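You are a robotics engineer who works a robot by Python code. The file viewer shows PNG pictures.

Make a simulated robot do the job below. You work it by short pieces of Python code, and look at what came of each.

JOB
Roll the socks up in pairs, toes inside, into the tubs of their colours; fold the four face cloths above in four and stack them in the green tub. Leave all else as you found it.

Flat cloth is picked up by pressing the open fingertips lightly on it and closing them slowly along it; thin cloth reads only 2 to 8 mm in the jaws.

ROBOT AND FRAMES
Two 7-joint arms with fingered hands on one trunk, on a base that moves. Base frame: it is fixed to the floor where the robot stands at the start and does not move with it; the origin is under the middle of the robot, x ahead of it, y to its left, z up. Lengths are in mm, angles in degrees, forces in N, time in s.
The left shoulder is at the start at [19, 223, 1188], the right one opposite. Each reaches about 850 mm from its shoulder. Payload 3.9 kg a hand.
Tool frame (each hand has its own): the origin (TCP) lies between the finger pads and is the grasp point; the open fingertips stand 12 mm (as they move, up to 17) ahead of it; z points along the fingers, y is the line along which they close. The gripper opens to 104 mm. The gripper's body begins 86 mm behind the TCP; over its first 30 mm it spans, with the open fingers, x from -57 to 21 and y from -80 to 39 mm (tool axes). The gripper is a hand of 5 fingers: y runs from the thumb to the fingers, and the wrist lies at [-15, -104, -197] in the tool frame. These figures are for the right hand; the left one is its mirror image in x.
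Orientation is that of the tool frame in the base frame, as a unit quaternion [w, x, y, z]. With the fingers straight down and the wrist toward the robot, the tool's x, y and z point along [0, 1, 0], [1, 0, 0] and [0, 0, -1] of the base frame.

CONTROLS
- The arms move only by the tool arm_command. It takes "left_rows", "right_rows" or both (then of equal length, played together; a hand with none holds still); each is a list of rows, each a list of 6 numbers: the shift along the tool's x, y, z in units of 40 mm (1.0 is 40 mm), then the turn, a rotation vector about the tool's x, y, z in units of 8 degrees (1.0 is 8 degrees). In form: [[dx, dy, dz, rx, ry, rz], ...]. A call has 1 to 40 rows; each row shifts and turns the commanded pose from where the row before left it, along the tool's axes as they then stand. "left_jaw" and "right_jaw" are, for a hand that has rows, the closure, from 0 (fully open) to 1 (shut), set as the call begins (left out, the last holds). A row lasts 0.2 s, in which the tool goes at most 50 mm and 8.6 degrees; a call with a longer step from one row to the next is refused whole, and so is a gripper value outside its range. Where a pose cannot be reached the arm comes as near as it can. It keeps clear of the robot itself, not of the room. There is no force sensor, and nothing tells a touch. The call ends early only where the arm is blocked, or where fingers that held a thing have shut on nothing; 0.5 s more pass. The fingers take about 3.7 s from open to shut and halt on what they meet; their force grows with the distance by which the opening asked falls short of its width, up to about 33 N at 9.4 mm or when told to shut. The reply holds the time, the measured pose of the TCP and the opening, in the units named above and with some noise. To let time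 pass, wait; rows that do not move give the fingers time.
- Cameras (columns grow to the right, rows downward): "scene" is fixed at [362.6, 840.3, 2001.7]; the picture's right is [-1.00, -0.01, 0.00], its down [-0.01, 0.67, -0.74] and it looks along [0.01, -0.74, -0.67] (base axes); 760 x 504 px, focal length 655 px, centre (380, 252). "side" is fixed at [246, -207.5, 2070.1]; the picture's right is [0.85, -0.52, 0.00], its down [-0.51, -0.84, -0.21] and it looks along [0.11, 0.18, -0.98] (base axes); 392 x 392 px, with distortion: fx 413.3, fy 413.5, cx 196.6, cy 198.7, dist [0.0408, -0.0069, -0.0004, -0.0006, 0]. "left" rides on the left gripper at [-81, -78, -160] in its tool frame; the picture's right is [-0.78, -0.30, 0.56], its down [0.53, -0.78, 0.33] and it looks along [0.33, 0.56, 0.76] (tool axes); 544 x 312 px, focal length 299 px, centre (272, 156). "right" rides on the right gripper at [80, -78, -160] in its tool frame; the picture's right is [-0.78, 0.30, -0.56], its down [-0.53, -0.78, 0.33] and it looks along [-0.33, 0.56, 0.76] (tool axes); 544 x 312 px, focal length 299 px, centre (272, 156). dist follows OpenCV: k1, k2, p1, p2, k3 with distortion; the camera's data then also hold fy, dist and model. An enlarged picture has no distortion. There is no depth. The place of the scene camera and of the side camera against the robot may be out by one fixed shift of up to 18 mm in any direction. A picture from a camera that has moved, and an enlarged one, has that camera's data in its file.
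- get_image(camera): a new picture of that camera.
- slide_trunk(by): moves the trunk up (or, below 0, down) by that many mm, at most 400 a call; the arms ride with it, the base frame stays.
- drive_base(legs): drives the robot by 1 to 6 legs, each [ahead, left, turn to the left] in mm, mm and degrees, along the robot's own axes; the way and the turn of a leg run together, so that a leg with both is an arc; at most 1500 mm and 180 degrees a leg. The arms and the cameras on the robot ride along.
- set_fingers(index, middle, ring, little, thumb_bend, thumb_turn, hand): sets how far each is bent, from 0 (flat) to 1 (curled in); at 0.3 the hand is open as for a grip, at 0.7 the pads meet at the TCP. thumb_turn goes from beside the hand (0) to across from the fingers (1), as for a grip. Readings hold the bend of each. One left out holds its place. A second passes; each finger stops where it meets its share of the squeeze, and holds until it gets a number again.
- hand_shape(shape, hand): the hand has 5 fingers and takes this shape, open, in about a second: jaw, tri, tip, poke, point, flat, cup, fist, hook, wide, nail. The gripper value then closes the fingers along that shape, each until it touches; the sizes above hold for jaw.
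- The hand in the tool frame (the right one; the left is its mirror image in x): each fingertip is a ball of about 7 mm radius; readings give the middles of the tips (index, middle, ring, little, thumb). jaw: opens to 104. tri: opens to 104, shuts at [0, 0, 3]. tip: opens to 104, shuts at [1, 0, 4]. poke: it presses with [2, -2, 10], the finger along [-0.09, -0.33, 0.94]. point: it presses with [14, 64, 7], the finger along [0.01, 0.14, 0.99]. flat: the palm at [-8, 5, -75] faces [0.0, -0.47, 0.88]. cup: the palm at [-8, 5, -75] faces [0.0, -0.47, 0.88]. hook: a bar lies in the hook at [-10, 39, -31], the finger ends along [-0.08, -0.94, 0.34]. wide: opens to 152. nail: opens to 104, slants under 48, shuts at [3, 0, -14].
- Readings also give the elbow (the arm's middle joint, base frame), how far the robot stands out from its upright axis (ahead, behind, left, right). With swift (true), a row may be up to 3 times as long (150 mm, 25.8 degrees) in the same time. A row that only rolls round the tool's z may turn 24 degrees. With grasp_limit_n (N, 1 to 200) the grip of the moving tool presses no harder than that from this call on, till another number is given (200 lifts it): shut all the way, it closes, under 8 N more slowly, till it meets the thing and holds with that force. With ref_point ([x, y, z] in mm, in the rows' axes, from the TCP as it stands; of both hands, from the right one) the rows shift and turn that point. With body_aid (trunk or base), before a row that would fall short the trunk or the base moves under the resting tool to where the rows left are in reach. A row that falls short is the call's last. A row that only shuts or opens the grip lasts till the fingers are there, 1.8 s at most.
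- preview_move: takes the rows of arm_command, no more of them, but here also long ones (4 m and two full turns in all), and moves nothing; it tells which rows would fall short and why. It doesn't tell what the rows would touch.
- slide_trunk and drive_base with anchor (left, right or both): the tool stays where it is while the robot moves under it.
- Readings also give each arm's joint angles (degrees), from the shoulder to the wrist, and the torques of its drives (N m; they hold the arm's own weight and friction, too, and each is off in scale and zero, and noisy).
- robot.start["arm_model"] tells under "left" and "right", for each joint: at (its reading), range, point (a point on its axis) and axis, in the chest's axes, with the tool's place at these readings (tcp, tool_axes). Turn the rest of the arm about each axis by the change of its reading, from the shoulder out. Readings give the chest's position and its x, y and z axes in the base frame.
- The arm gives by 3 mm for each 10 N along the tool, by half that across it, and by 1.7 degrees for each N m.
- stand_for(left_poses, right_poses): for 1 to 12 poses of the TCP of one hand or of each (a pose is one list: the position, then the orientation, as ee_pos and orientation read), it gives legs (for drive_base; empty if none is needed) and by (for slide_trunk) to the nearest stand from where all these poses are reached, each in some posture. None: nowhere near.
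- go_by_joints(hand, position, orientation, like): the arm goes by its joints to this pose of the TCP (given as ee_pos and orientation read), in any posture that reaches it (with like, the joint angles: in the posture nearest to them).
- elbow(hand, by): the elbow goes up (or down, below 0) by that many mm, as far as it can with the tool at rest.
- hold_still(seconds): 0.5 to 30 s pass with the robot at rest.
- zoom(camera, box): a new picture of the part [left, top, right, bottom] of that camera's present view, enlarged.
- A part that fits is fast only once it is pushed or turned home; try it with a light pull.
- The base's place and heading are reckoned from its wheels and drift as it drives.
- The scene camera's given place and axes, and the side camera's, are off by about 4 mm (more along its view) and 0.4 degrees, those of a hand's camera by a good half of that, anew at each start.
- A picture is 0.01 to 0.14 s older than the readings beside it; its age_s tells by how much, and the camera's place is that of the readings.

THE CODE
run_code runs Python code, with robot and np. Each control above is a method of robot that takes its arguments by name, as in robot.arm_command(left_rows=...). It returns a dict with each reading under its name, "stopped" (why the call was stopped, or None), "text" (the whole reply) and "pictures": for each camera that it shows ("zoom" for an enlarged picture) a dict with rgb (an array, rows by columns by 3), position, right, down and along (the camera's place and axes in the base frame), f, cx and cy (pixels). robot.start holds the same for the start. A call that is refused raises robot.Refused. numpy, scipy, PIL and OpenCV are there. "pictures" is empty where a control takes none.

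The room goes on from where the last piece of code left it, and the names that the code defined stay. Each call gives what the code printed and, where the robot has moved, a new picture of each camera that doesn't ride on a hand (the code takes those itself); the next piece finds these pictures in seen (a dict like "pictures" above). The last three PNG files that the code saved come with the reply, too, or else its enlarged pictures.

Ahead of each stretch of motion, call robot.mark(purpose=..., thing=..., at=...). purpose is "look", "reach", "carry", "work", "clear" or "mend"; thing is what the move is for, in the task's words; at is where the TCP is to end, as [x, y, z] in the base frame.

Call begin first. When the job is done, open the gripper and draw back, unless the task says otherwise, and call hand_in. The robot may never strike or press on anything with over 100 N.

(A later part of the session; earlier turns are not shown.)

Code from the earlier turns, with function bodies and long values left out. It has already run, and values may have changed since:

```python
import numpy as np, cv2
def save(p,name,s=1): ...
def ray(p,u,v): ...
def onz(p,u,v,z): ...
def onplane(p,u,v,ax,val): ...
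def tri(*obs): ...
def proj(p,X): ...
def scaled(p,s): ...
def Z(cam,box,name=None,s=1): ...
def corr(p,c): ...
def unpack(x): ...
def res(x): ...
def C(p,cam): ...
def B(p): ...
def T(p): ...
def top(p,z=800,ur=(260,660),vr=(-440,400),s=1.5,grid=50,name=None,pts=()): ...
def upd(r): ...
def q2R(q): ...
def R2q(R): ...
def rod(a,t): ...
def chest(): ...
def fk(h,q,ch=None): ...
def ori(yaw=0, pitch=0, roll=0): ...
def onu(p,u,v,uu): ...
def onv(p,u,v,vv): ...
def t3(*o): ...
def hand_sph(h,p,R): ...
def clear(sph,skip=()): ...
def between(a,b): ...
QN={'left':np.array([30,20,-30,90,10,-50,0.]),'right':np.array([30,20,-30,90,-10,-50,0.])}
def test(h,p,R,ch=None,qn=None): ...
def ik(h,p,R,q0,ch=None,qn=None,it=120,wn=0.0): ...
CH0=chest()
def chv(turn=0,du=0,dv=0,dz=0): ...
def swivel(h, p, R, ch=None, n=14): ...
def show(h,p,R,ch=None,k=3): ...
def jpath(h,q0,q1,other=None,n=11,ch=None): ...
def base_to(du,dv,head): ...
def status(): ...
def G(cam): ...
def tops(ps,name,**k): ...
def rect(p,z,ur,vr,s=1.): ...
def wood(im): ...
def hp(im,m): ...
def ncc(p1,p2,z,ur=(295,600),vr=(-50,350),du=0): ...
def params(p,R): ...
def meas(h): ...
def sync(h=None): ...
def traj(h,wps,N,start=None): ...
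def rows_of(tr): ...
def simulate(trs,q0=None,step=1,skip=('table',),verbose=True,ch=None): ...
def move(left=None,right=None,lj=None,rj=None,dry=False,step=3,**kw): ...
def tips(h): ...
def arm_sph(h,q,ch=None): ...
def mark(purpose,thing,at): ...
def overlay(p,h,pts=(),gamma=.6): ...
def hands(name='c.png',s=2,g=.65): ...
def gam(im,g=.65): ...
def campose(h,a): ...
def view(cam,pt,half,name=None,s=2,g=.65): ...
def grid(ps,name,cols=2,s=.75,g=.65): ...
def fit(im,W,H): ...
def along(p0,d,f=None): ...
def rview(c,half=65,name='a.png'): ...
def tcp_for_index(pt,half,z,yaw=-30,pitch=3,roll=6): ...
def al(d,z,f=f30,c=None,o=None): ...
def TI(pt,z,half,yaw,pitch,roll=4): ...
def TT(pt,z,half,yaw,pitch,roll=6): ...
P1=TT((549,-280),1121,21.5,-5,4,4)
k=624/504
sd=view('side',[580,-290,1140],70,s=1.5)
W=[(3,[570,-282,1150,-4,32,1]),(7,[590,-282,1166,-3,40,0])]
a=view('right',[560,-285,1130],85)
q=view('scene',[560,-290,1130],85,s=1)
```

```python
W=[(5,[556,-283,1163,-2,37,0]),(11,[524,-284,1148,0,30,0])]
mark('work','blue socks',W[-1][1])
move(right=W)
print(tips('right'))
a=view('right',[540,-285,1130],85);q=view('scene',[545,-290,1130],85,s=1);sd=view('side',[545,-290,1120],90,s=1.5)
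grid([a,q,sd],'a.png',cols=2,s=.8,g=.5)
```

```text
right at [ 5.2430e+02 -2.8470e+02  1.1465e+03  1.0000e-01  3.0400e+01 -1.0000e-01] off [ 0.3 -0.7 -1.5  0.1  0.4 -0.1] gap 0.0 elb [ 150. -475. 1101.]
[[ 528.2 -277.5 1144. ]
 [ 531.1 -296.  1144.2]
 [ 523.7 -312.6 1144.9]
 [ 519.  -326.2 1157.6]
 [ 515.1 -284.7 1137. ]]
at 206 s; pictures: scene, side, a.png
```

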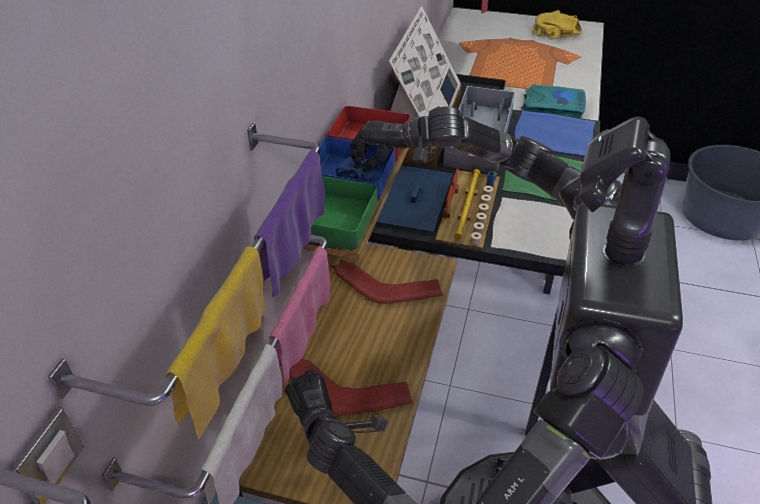

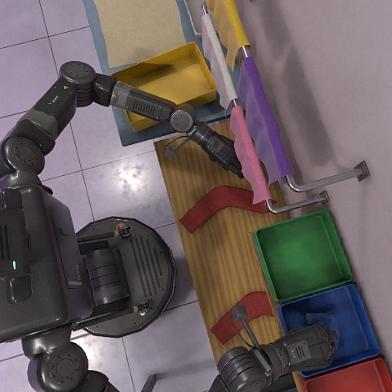

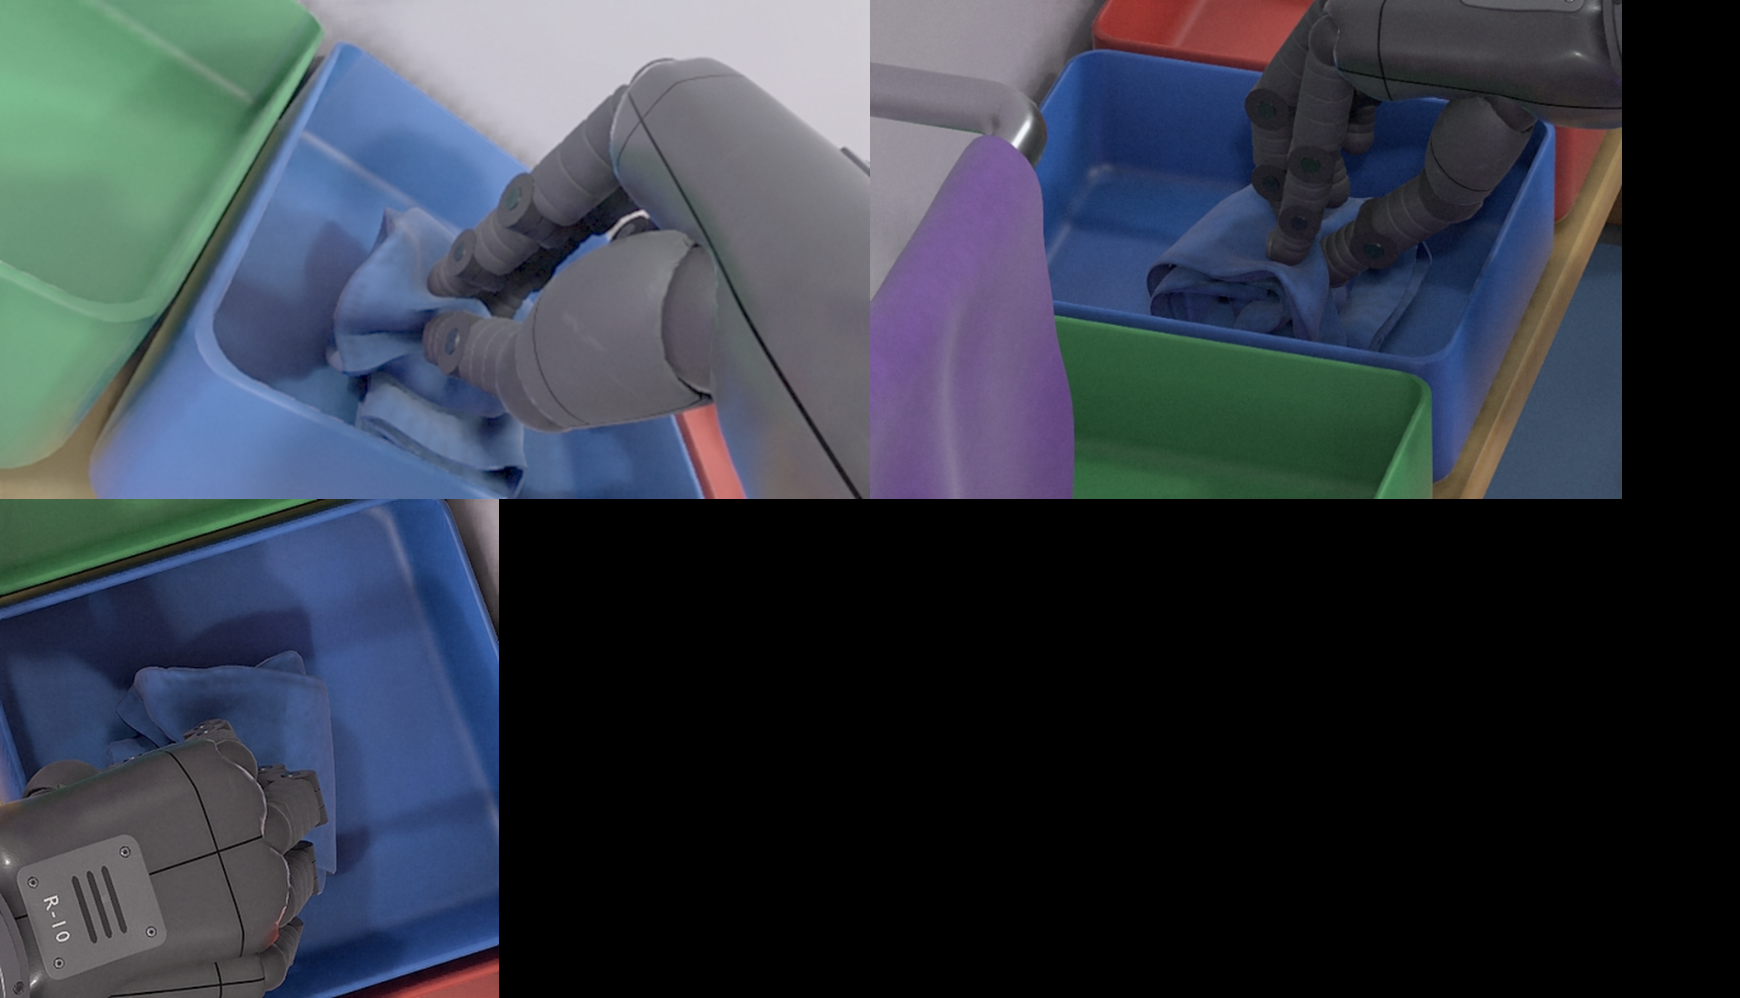

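```python
q=view('scene',[535,-280,1120],50,s=1.4);a=view('right',[520,-280,1120],50)
grid([a,q],'a.png',cols=1,s=1.1,g=.45)
tops([a,sd,q],'b.png',z=1110,ur=(460,600),vr=(-350,-220),s=4,grid=10)
```

```text
at 206 s; pictures: a.png, b.png
```

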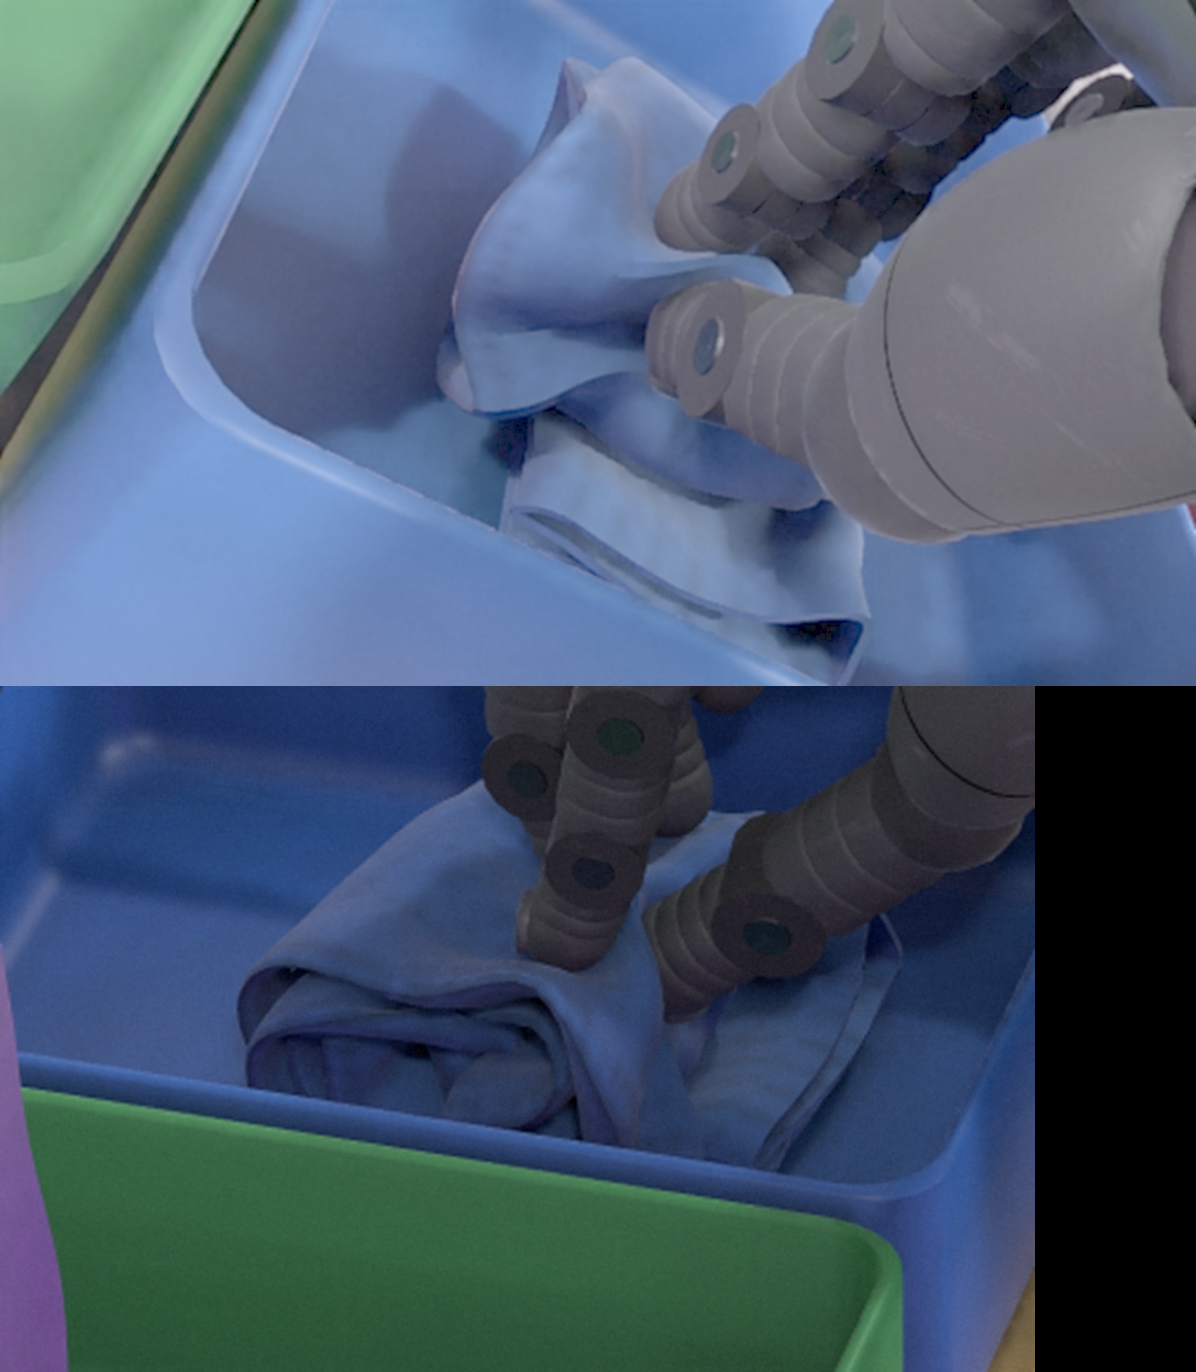

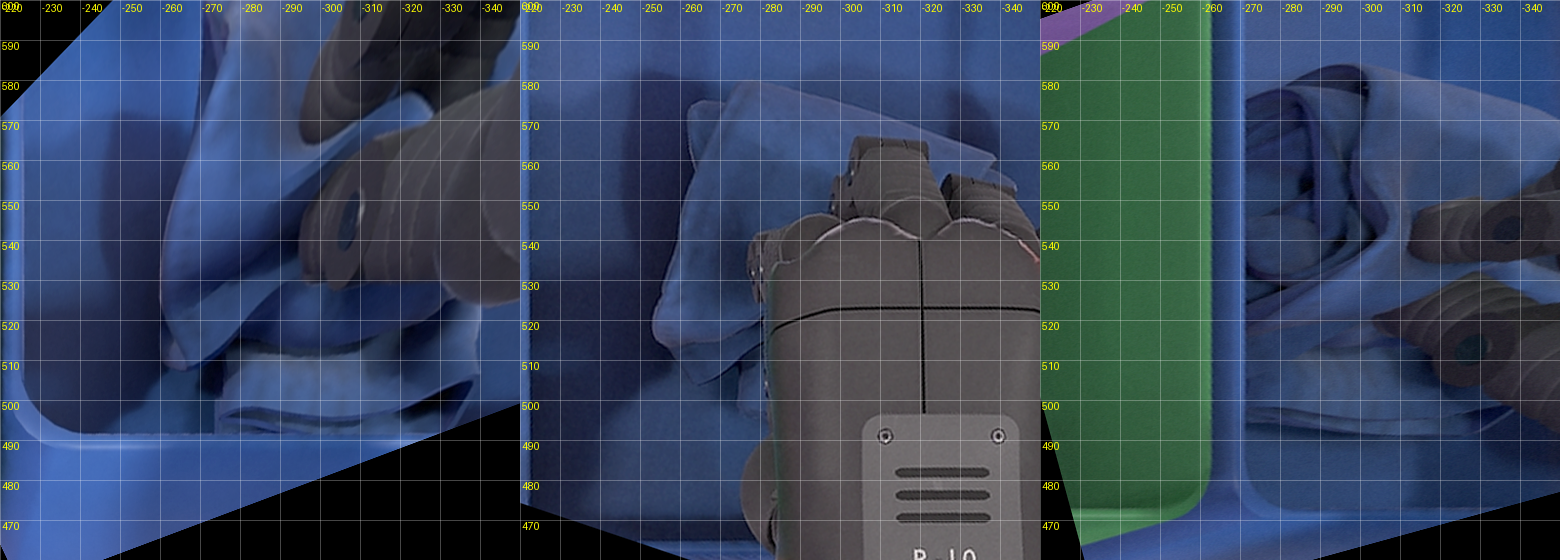

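```python
W=[(2,[518,-284,1146,0,26,0]),(5,[511,-284,1151,0,18,0]),(9,[505,-284,1178,0,12,0]),(13,[470,-284,1220,0,10,0])]
mark('clear','blue socks',W[-1][1])
move(right=W,rj=0.75)
a=view('right',[540,-285,1120],75);q=view('scene',[545,-290,1120],70,s=1);sd=view('side',[545,-290,1120],90,s=1.5)
grid([a,q,sd],'a.png',cols=2,s=.8,g=.5)
tops([a,sd,q],'b.png',z=1118,ur=(460,620),vr=(-360,-220),s=4,grid=20)
```

```text
right at [ 4.7040e+02 -2.8480e+02  1.2184e+03  1.0000e-01  1.0300e+01 -2.0000e-01] off [ 0.4 -0.8 -1.6  0.1  0.3 -0.2] gap 27.1 elb [ 201. -452. 1168.]
at 210 s; pictures: scene, side, a.png, b.png
```

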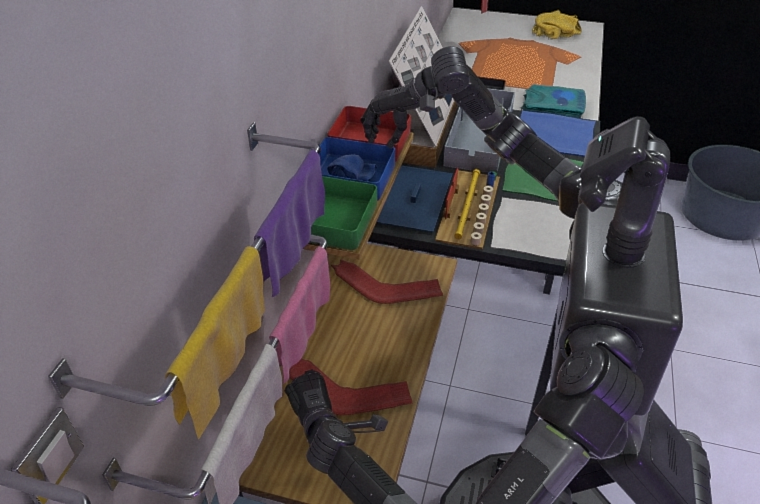

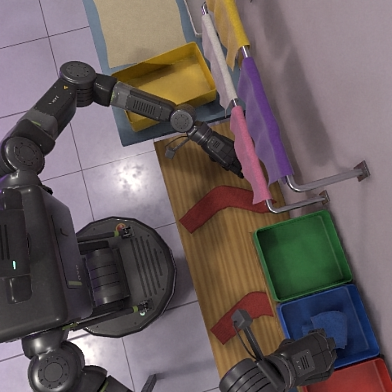

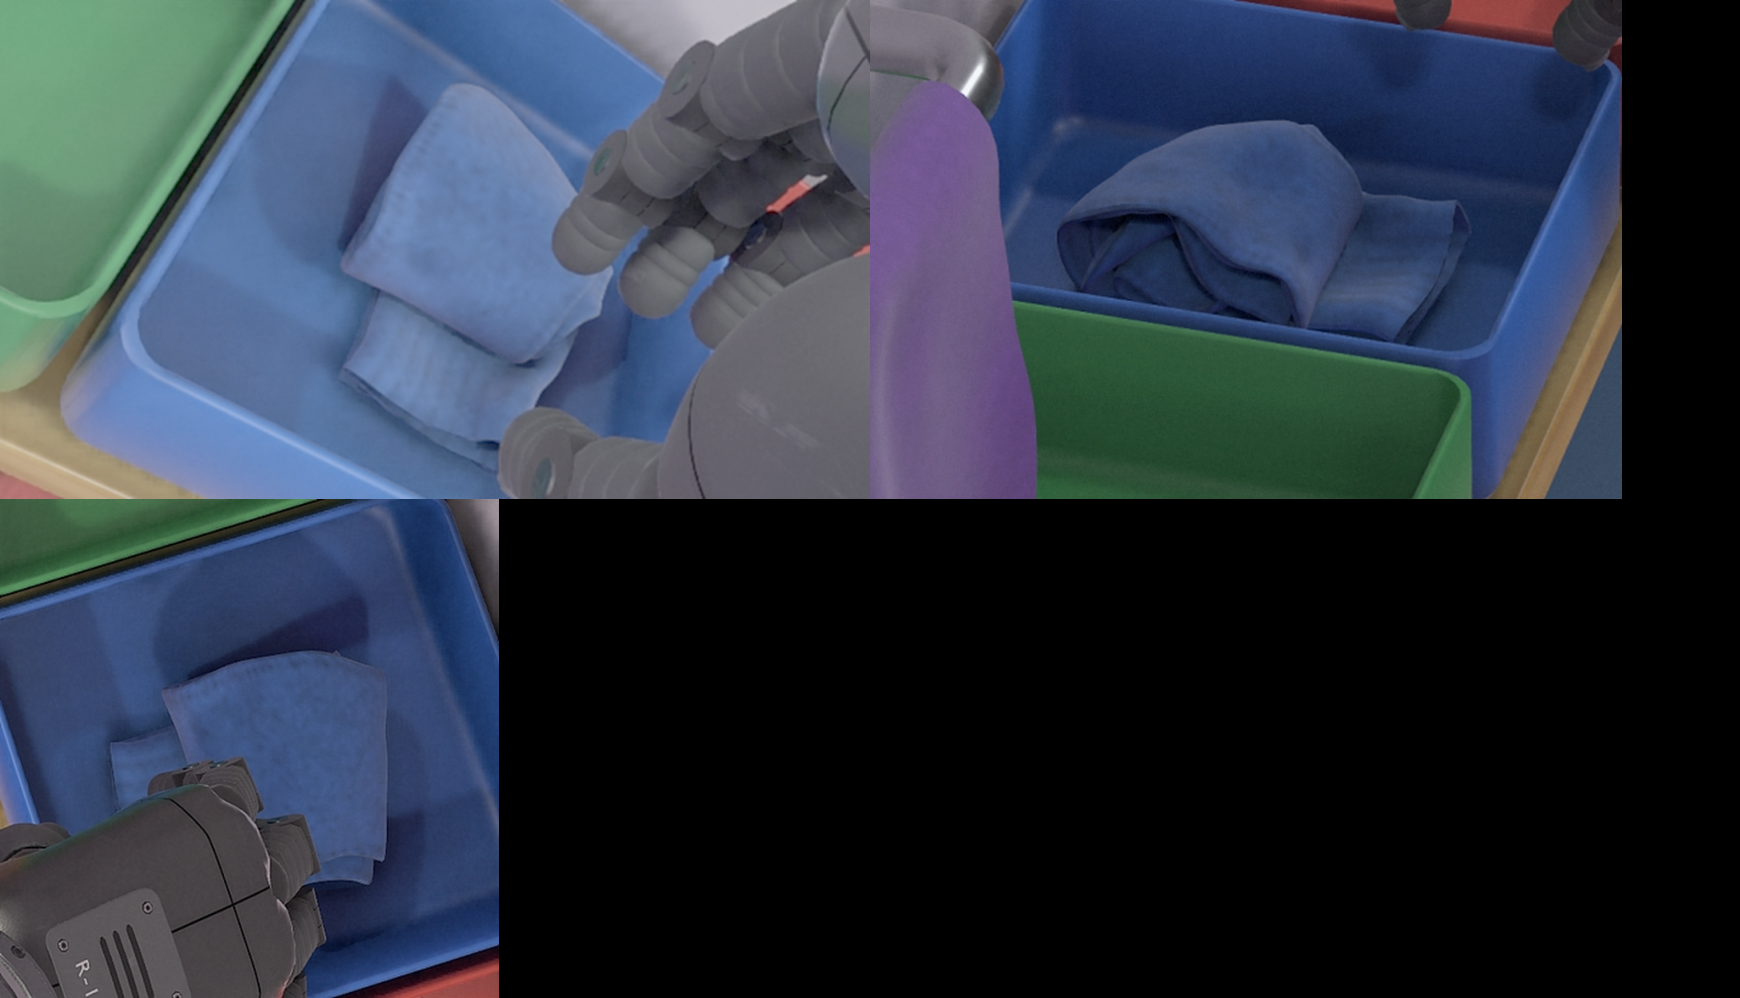

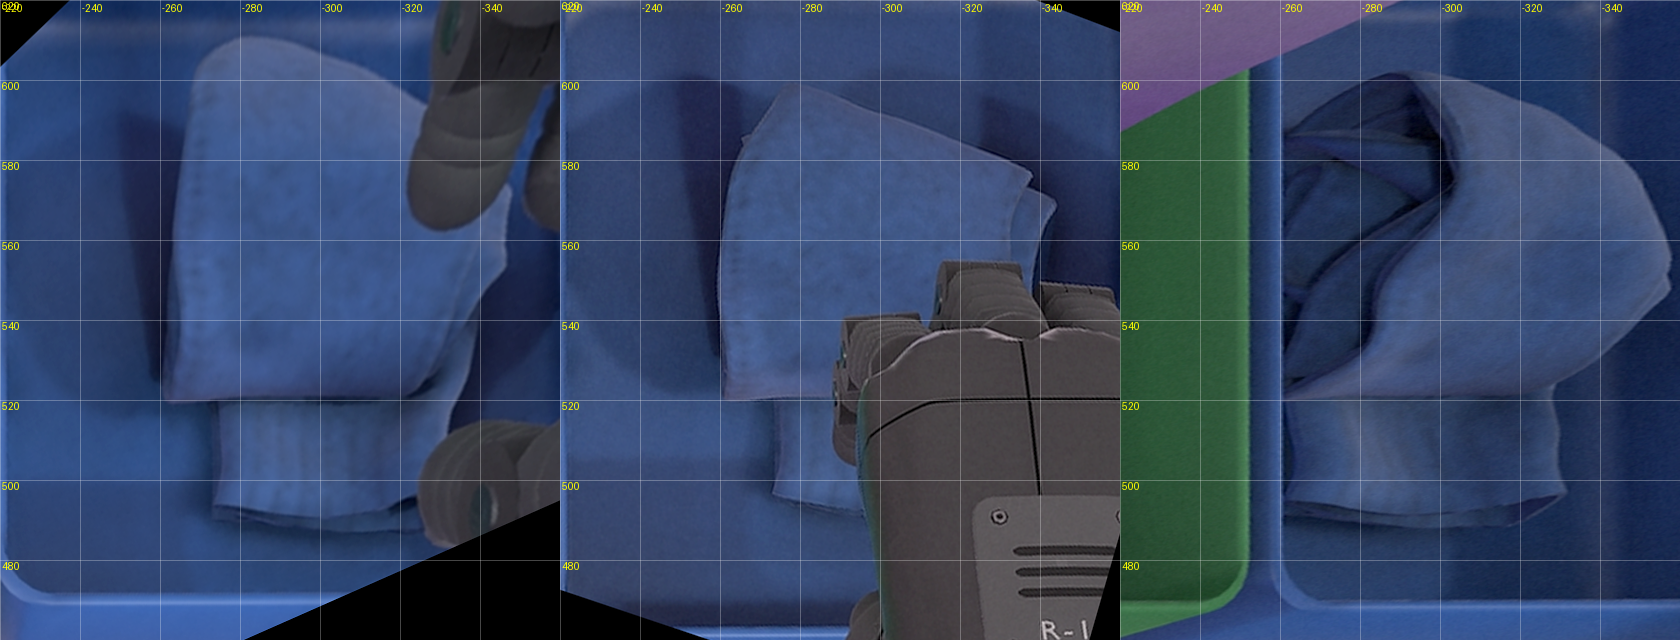

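```python
P1=TT((552,-296),1127,20.5,-2,4,2);P2=TT((509,-296),1127,20.5,0,2,2)
W=[(5,[548,-294,1195,-2,8,1]),(9,[P1[0],P1[1],1150,-2,5,2]),(12,P1),(13,P1),(21,P2)]
mark('work','blue socks',P2)
move(right=W)
print(tips('right'))
a=view('right',[510,-290,1120],65);q=view('scene',[520,-290,1120],70,s=1);sd=view('side',[520,-290,1120],90,s=1.5)
grid([a,q,sd],'a.png',cols=2,s=.8,g=.5)
```

```text
right at [ 5.3020e+02 -2.9620e+02  1.1299e+03  1.0000e-01  2.0000e+00  1.8000e+00] off [ 0.8 -0.1 -1.   0.1 -0.  -0.2] gap 25.9 elb [ 211. -439. 1138.]
[[ 550.5 -290.  1125.7]
 [ 550.6 -307.  1126.5]
 [ 549.5 -323.8 1129.6]
 [ 552.9 -339.4 1141. ]
 [ 509.2 -295.9 1125.5]]
at 214 s; pictures: scene, side, a.png
```

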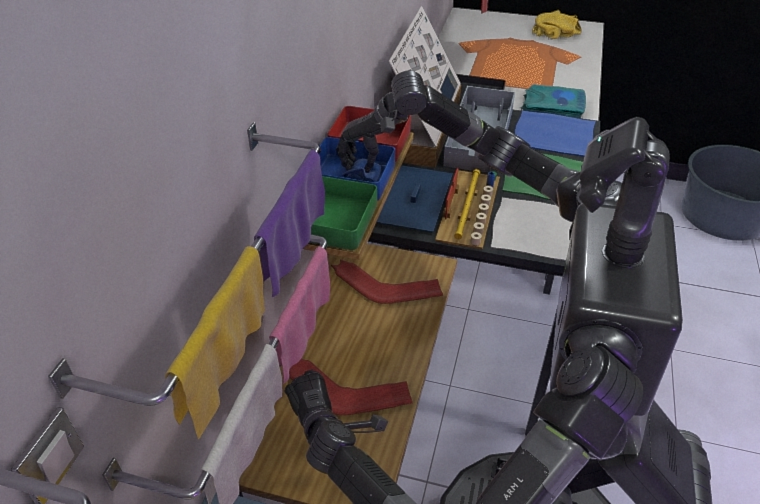

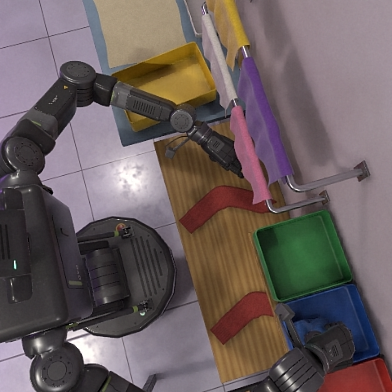

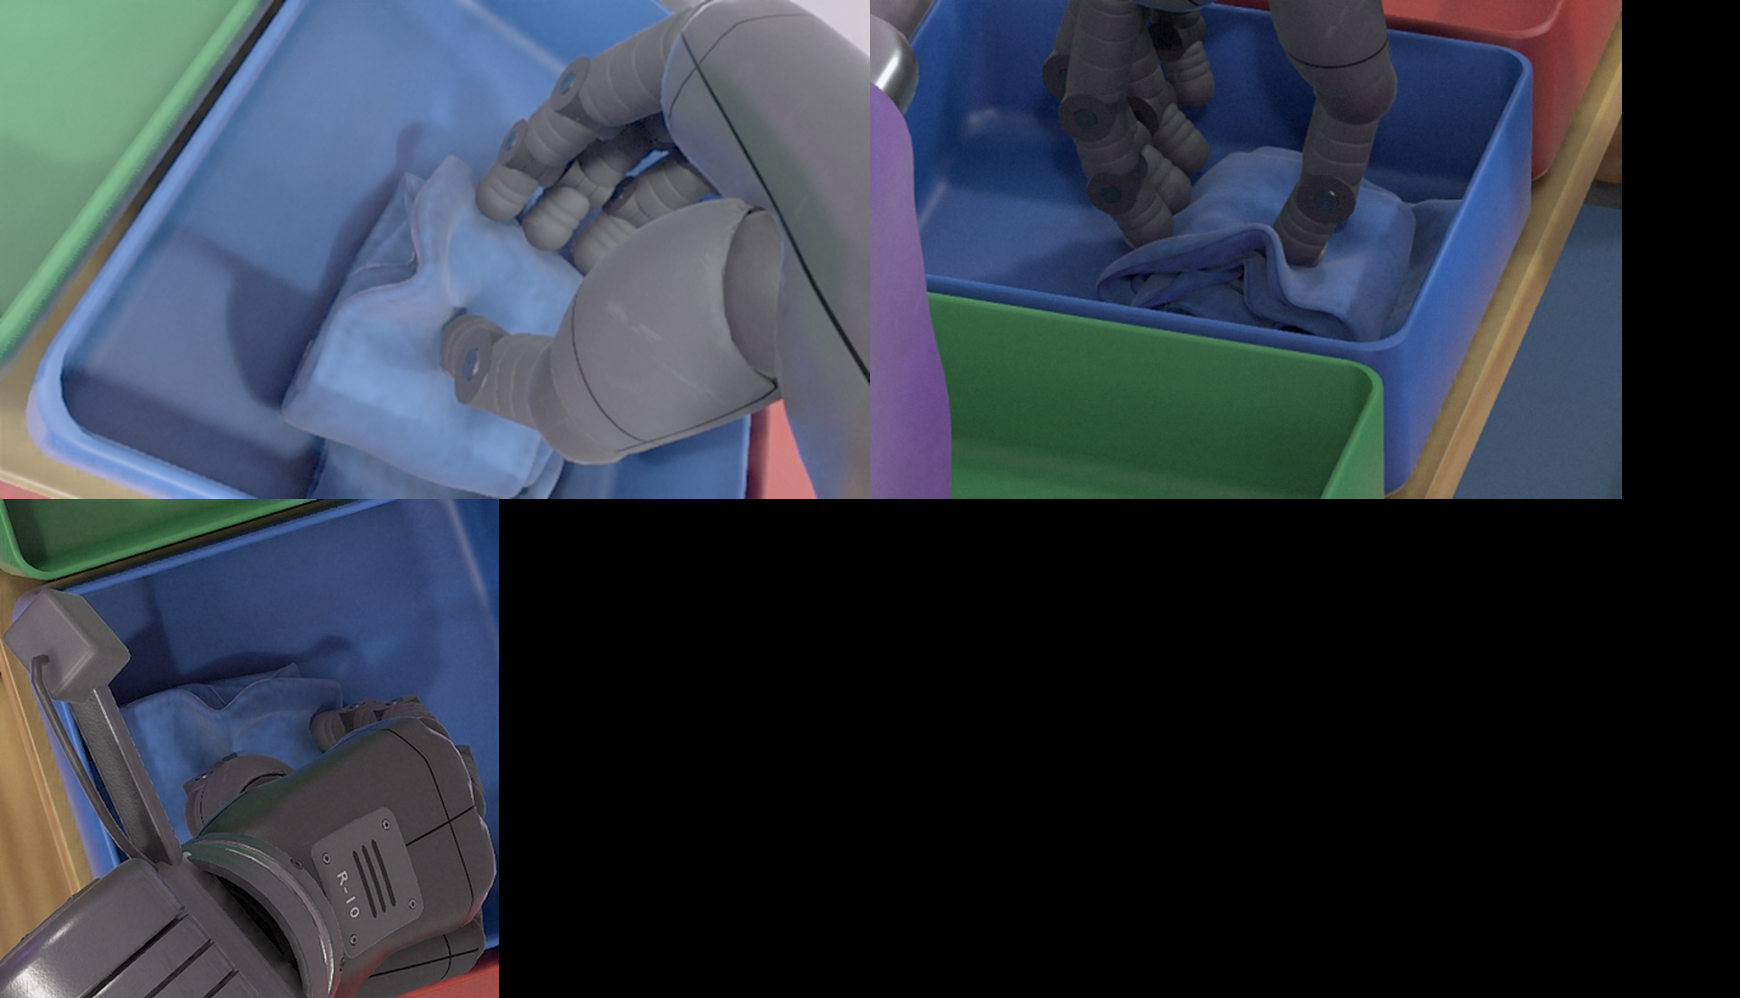

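```python
R_=C(G('right'),'right')
a=C(Z('right',[180,170,400,312],s=2),'right');q=view('scene',[490,-290,1120],45,s=1.4)
save(gam(a['rgb'],.45),'a.png');save(gam(q['rgb'],.45),'b.png')
tops([R_,sd,q],'c.png',z=1118,ur=(440,600),vr=(-360,-220),s=4,grid=20)
```

```text
at 214 s; pictures: a.png, b.png, c.png
```

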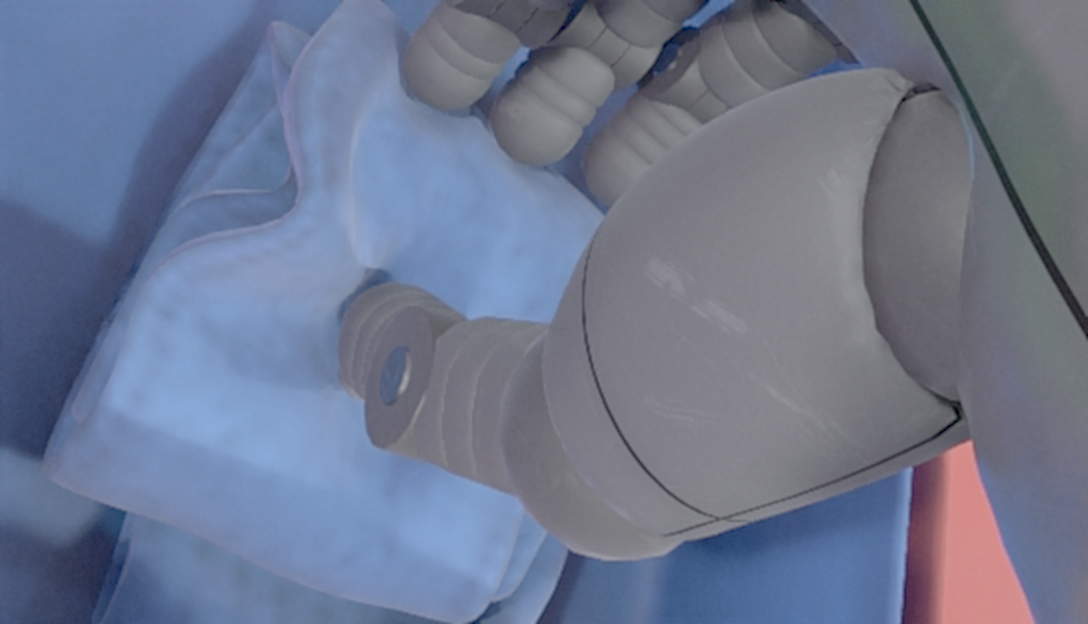

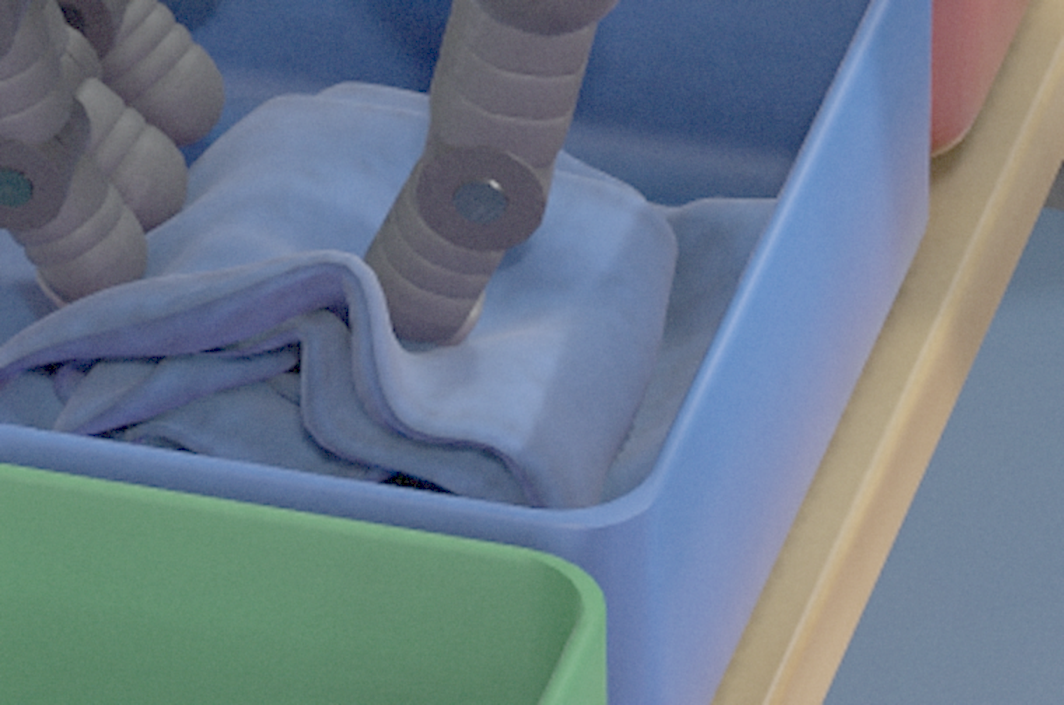

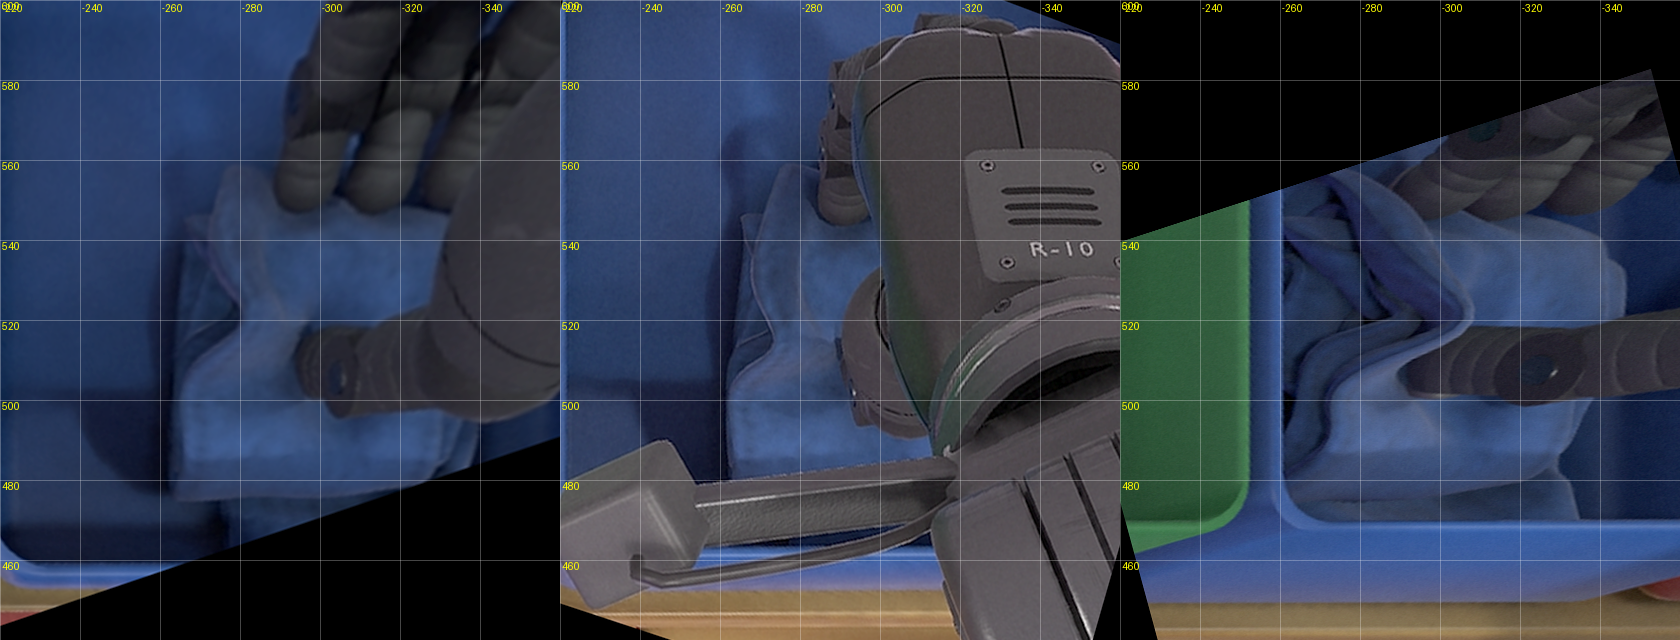

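```python
P3=TT((500,-296),1127,20.5,0,2,2)
W=[(3,P3),(4,P3),(8,[P3[0],P3[1],1170,0,3,1]),(12,[490,-290,1215,0,8,0]),(16,[420,-275,1222,0,8,0])]
mark('clear','blue socks',W[-1][1])
move(right=W)
a=view('right',[500,-290,1120],65);q=view('scene',[510,-290,1120],60,s=1);sd=view('side',[520,-290,1120],70,s=1.5)
grid([a,q,sd],'a.png',cols=2,s=.8,g=.5)
tops([a,sd,q],'c.png',z=1118,ur=(440,600),vr=(-360,-220),s=4,grid=20)
```

```text
right at [ 4.2050e+02 -2.7550e+02  1.2199e+03  1.0000e-01  8.1000e+00  0.0000e+00] off [ 0.5 -0.5 -2.1  0.1  0.1  0. ] gap 25.2 elb [ 171. -476. 1193.]
at 218 s; pictures: scene, side, a.png, c.png
```

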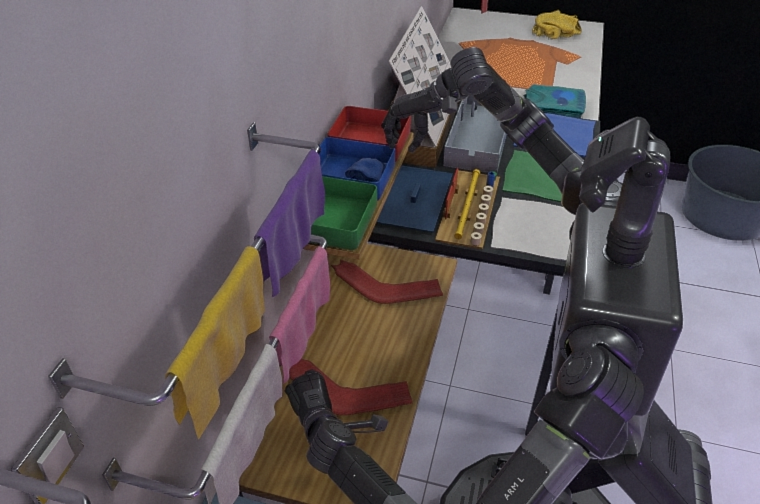

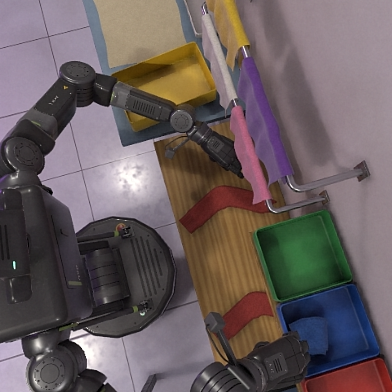

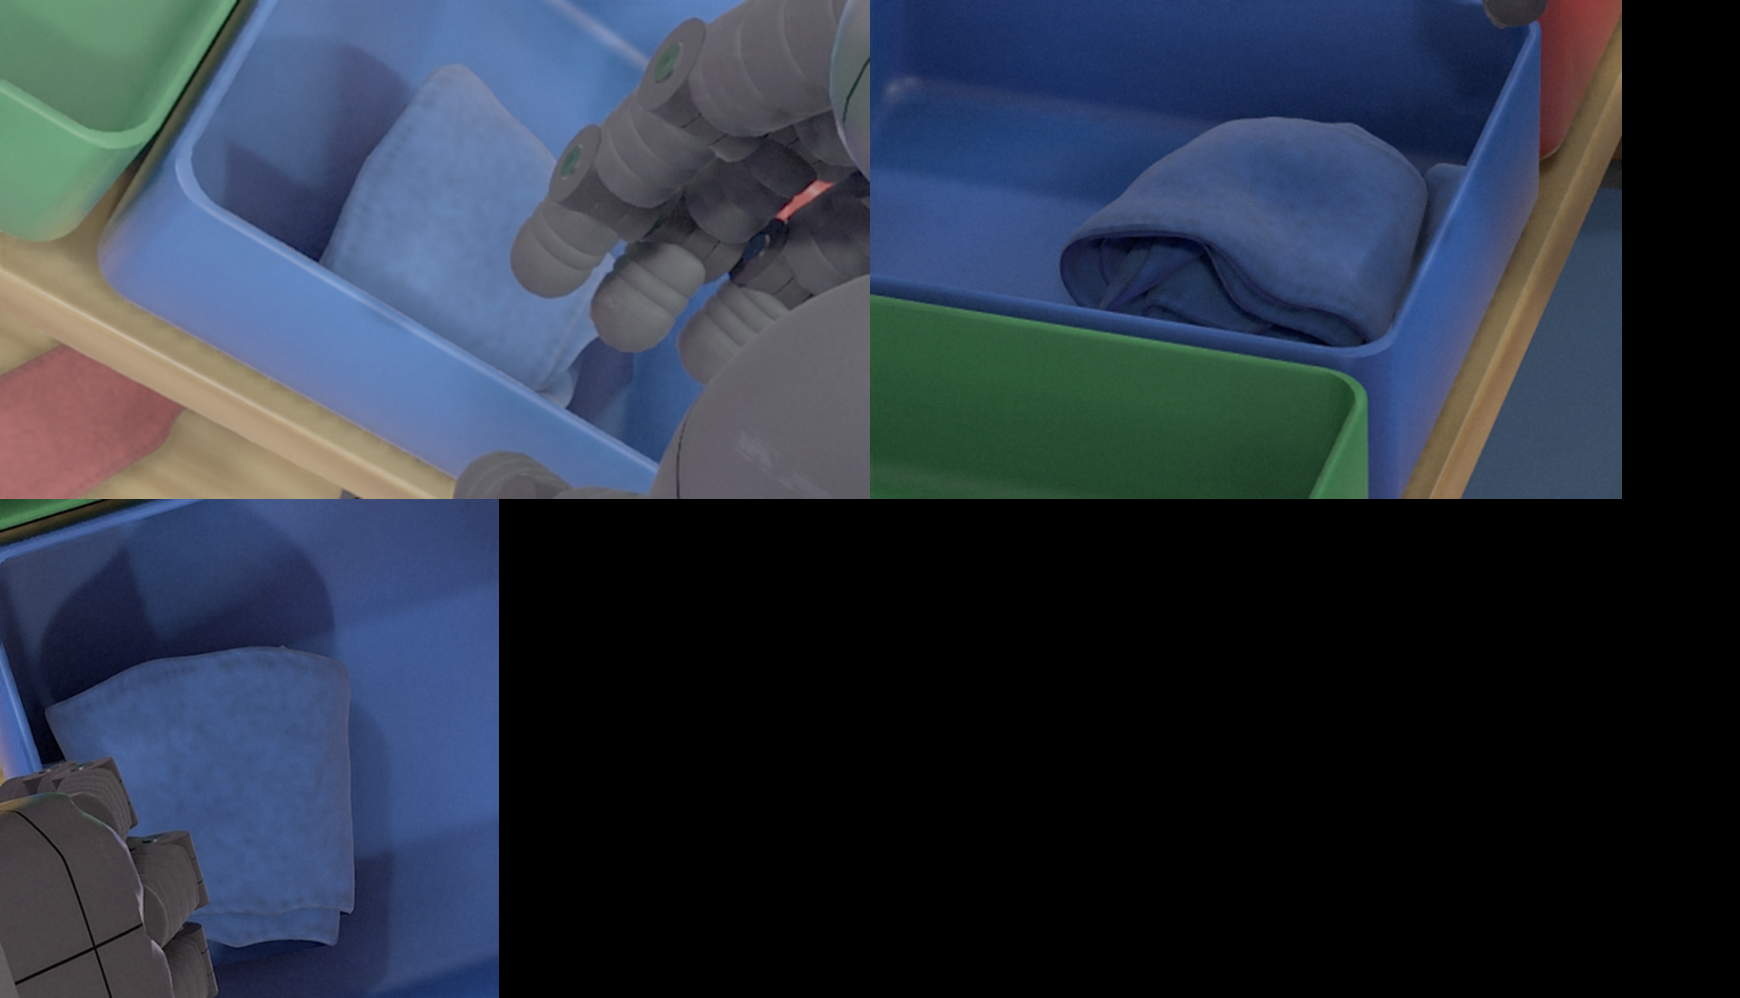

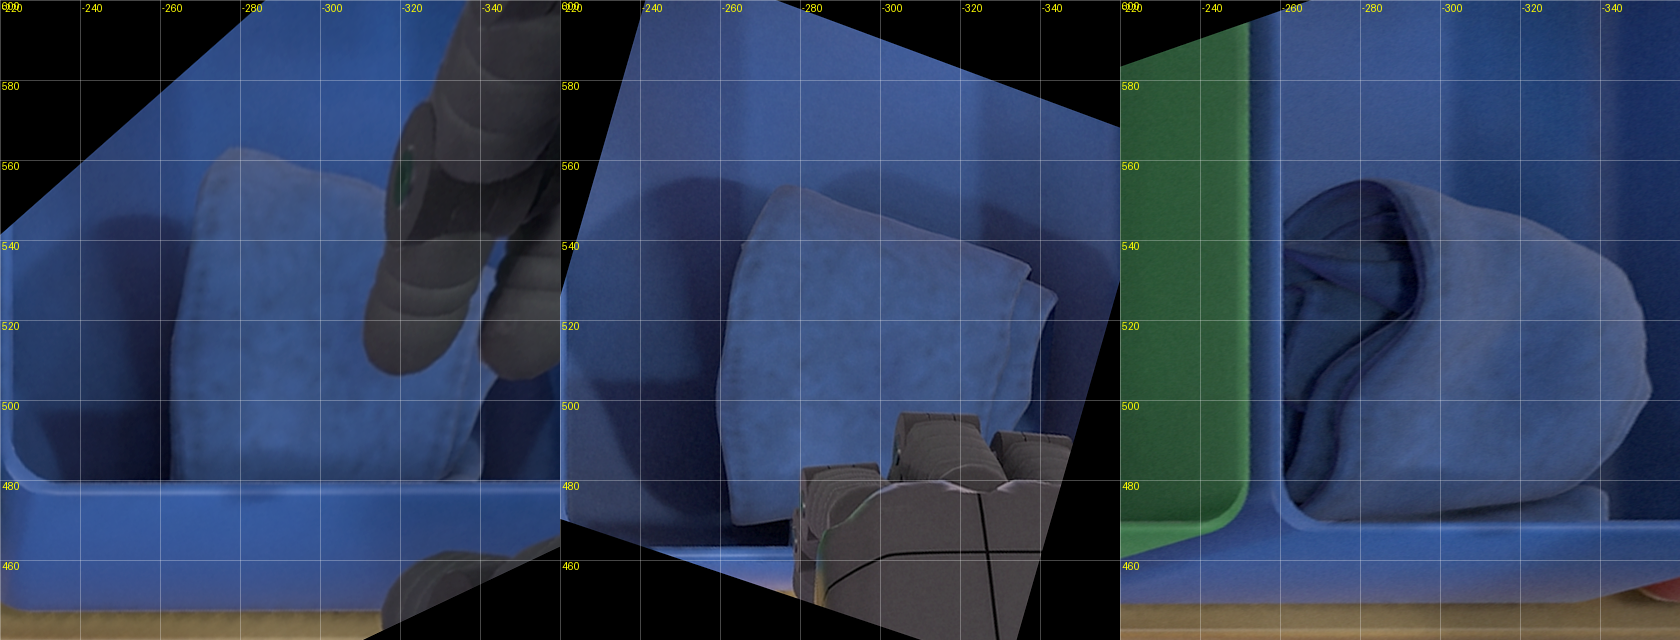

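```python
L=C(G('left'),'left')
q1=view('scene',[455,70,803],175,s=1.5);q2=view('scene',[455,-265,803],175,s=1.5);s1=view('side',[455,70,803],200,s=2);s2=view('side',[420,-265,803],200,s=2)
tops([L,q1,s1],'a.png',z=804,ur=(270,640),vr=(-30,190),s=2.6,grid=20)
tops([q2,s2],'b.png',z=804,ur=(270,640),vr=(-370,-150),s=2.6,grid=20)
print(QN,CH0)
```

```text
{'left': array([ 30.,  20., -30.,  90.,  10., -50.,   0.]), 'right': array([ 30.,  20., -30.,  90., -10., -50.,   0.])} (array([ -21.2,   -1.4, 1188.7]), array([[ 0.9996,  0.    ,  0.0298],
       [ 0.    ,  1.    , -0.0012],
       [-0.0298,  0.0012,  0.9996]]))
at 218 s; pictures: a.png, b.png
```

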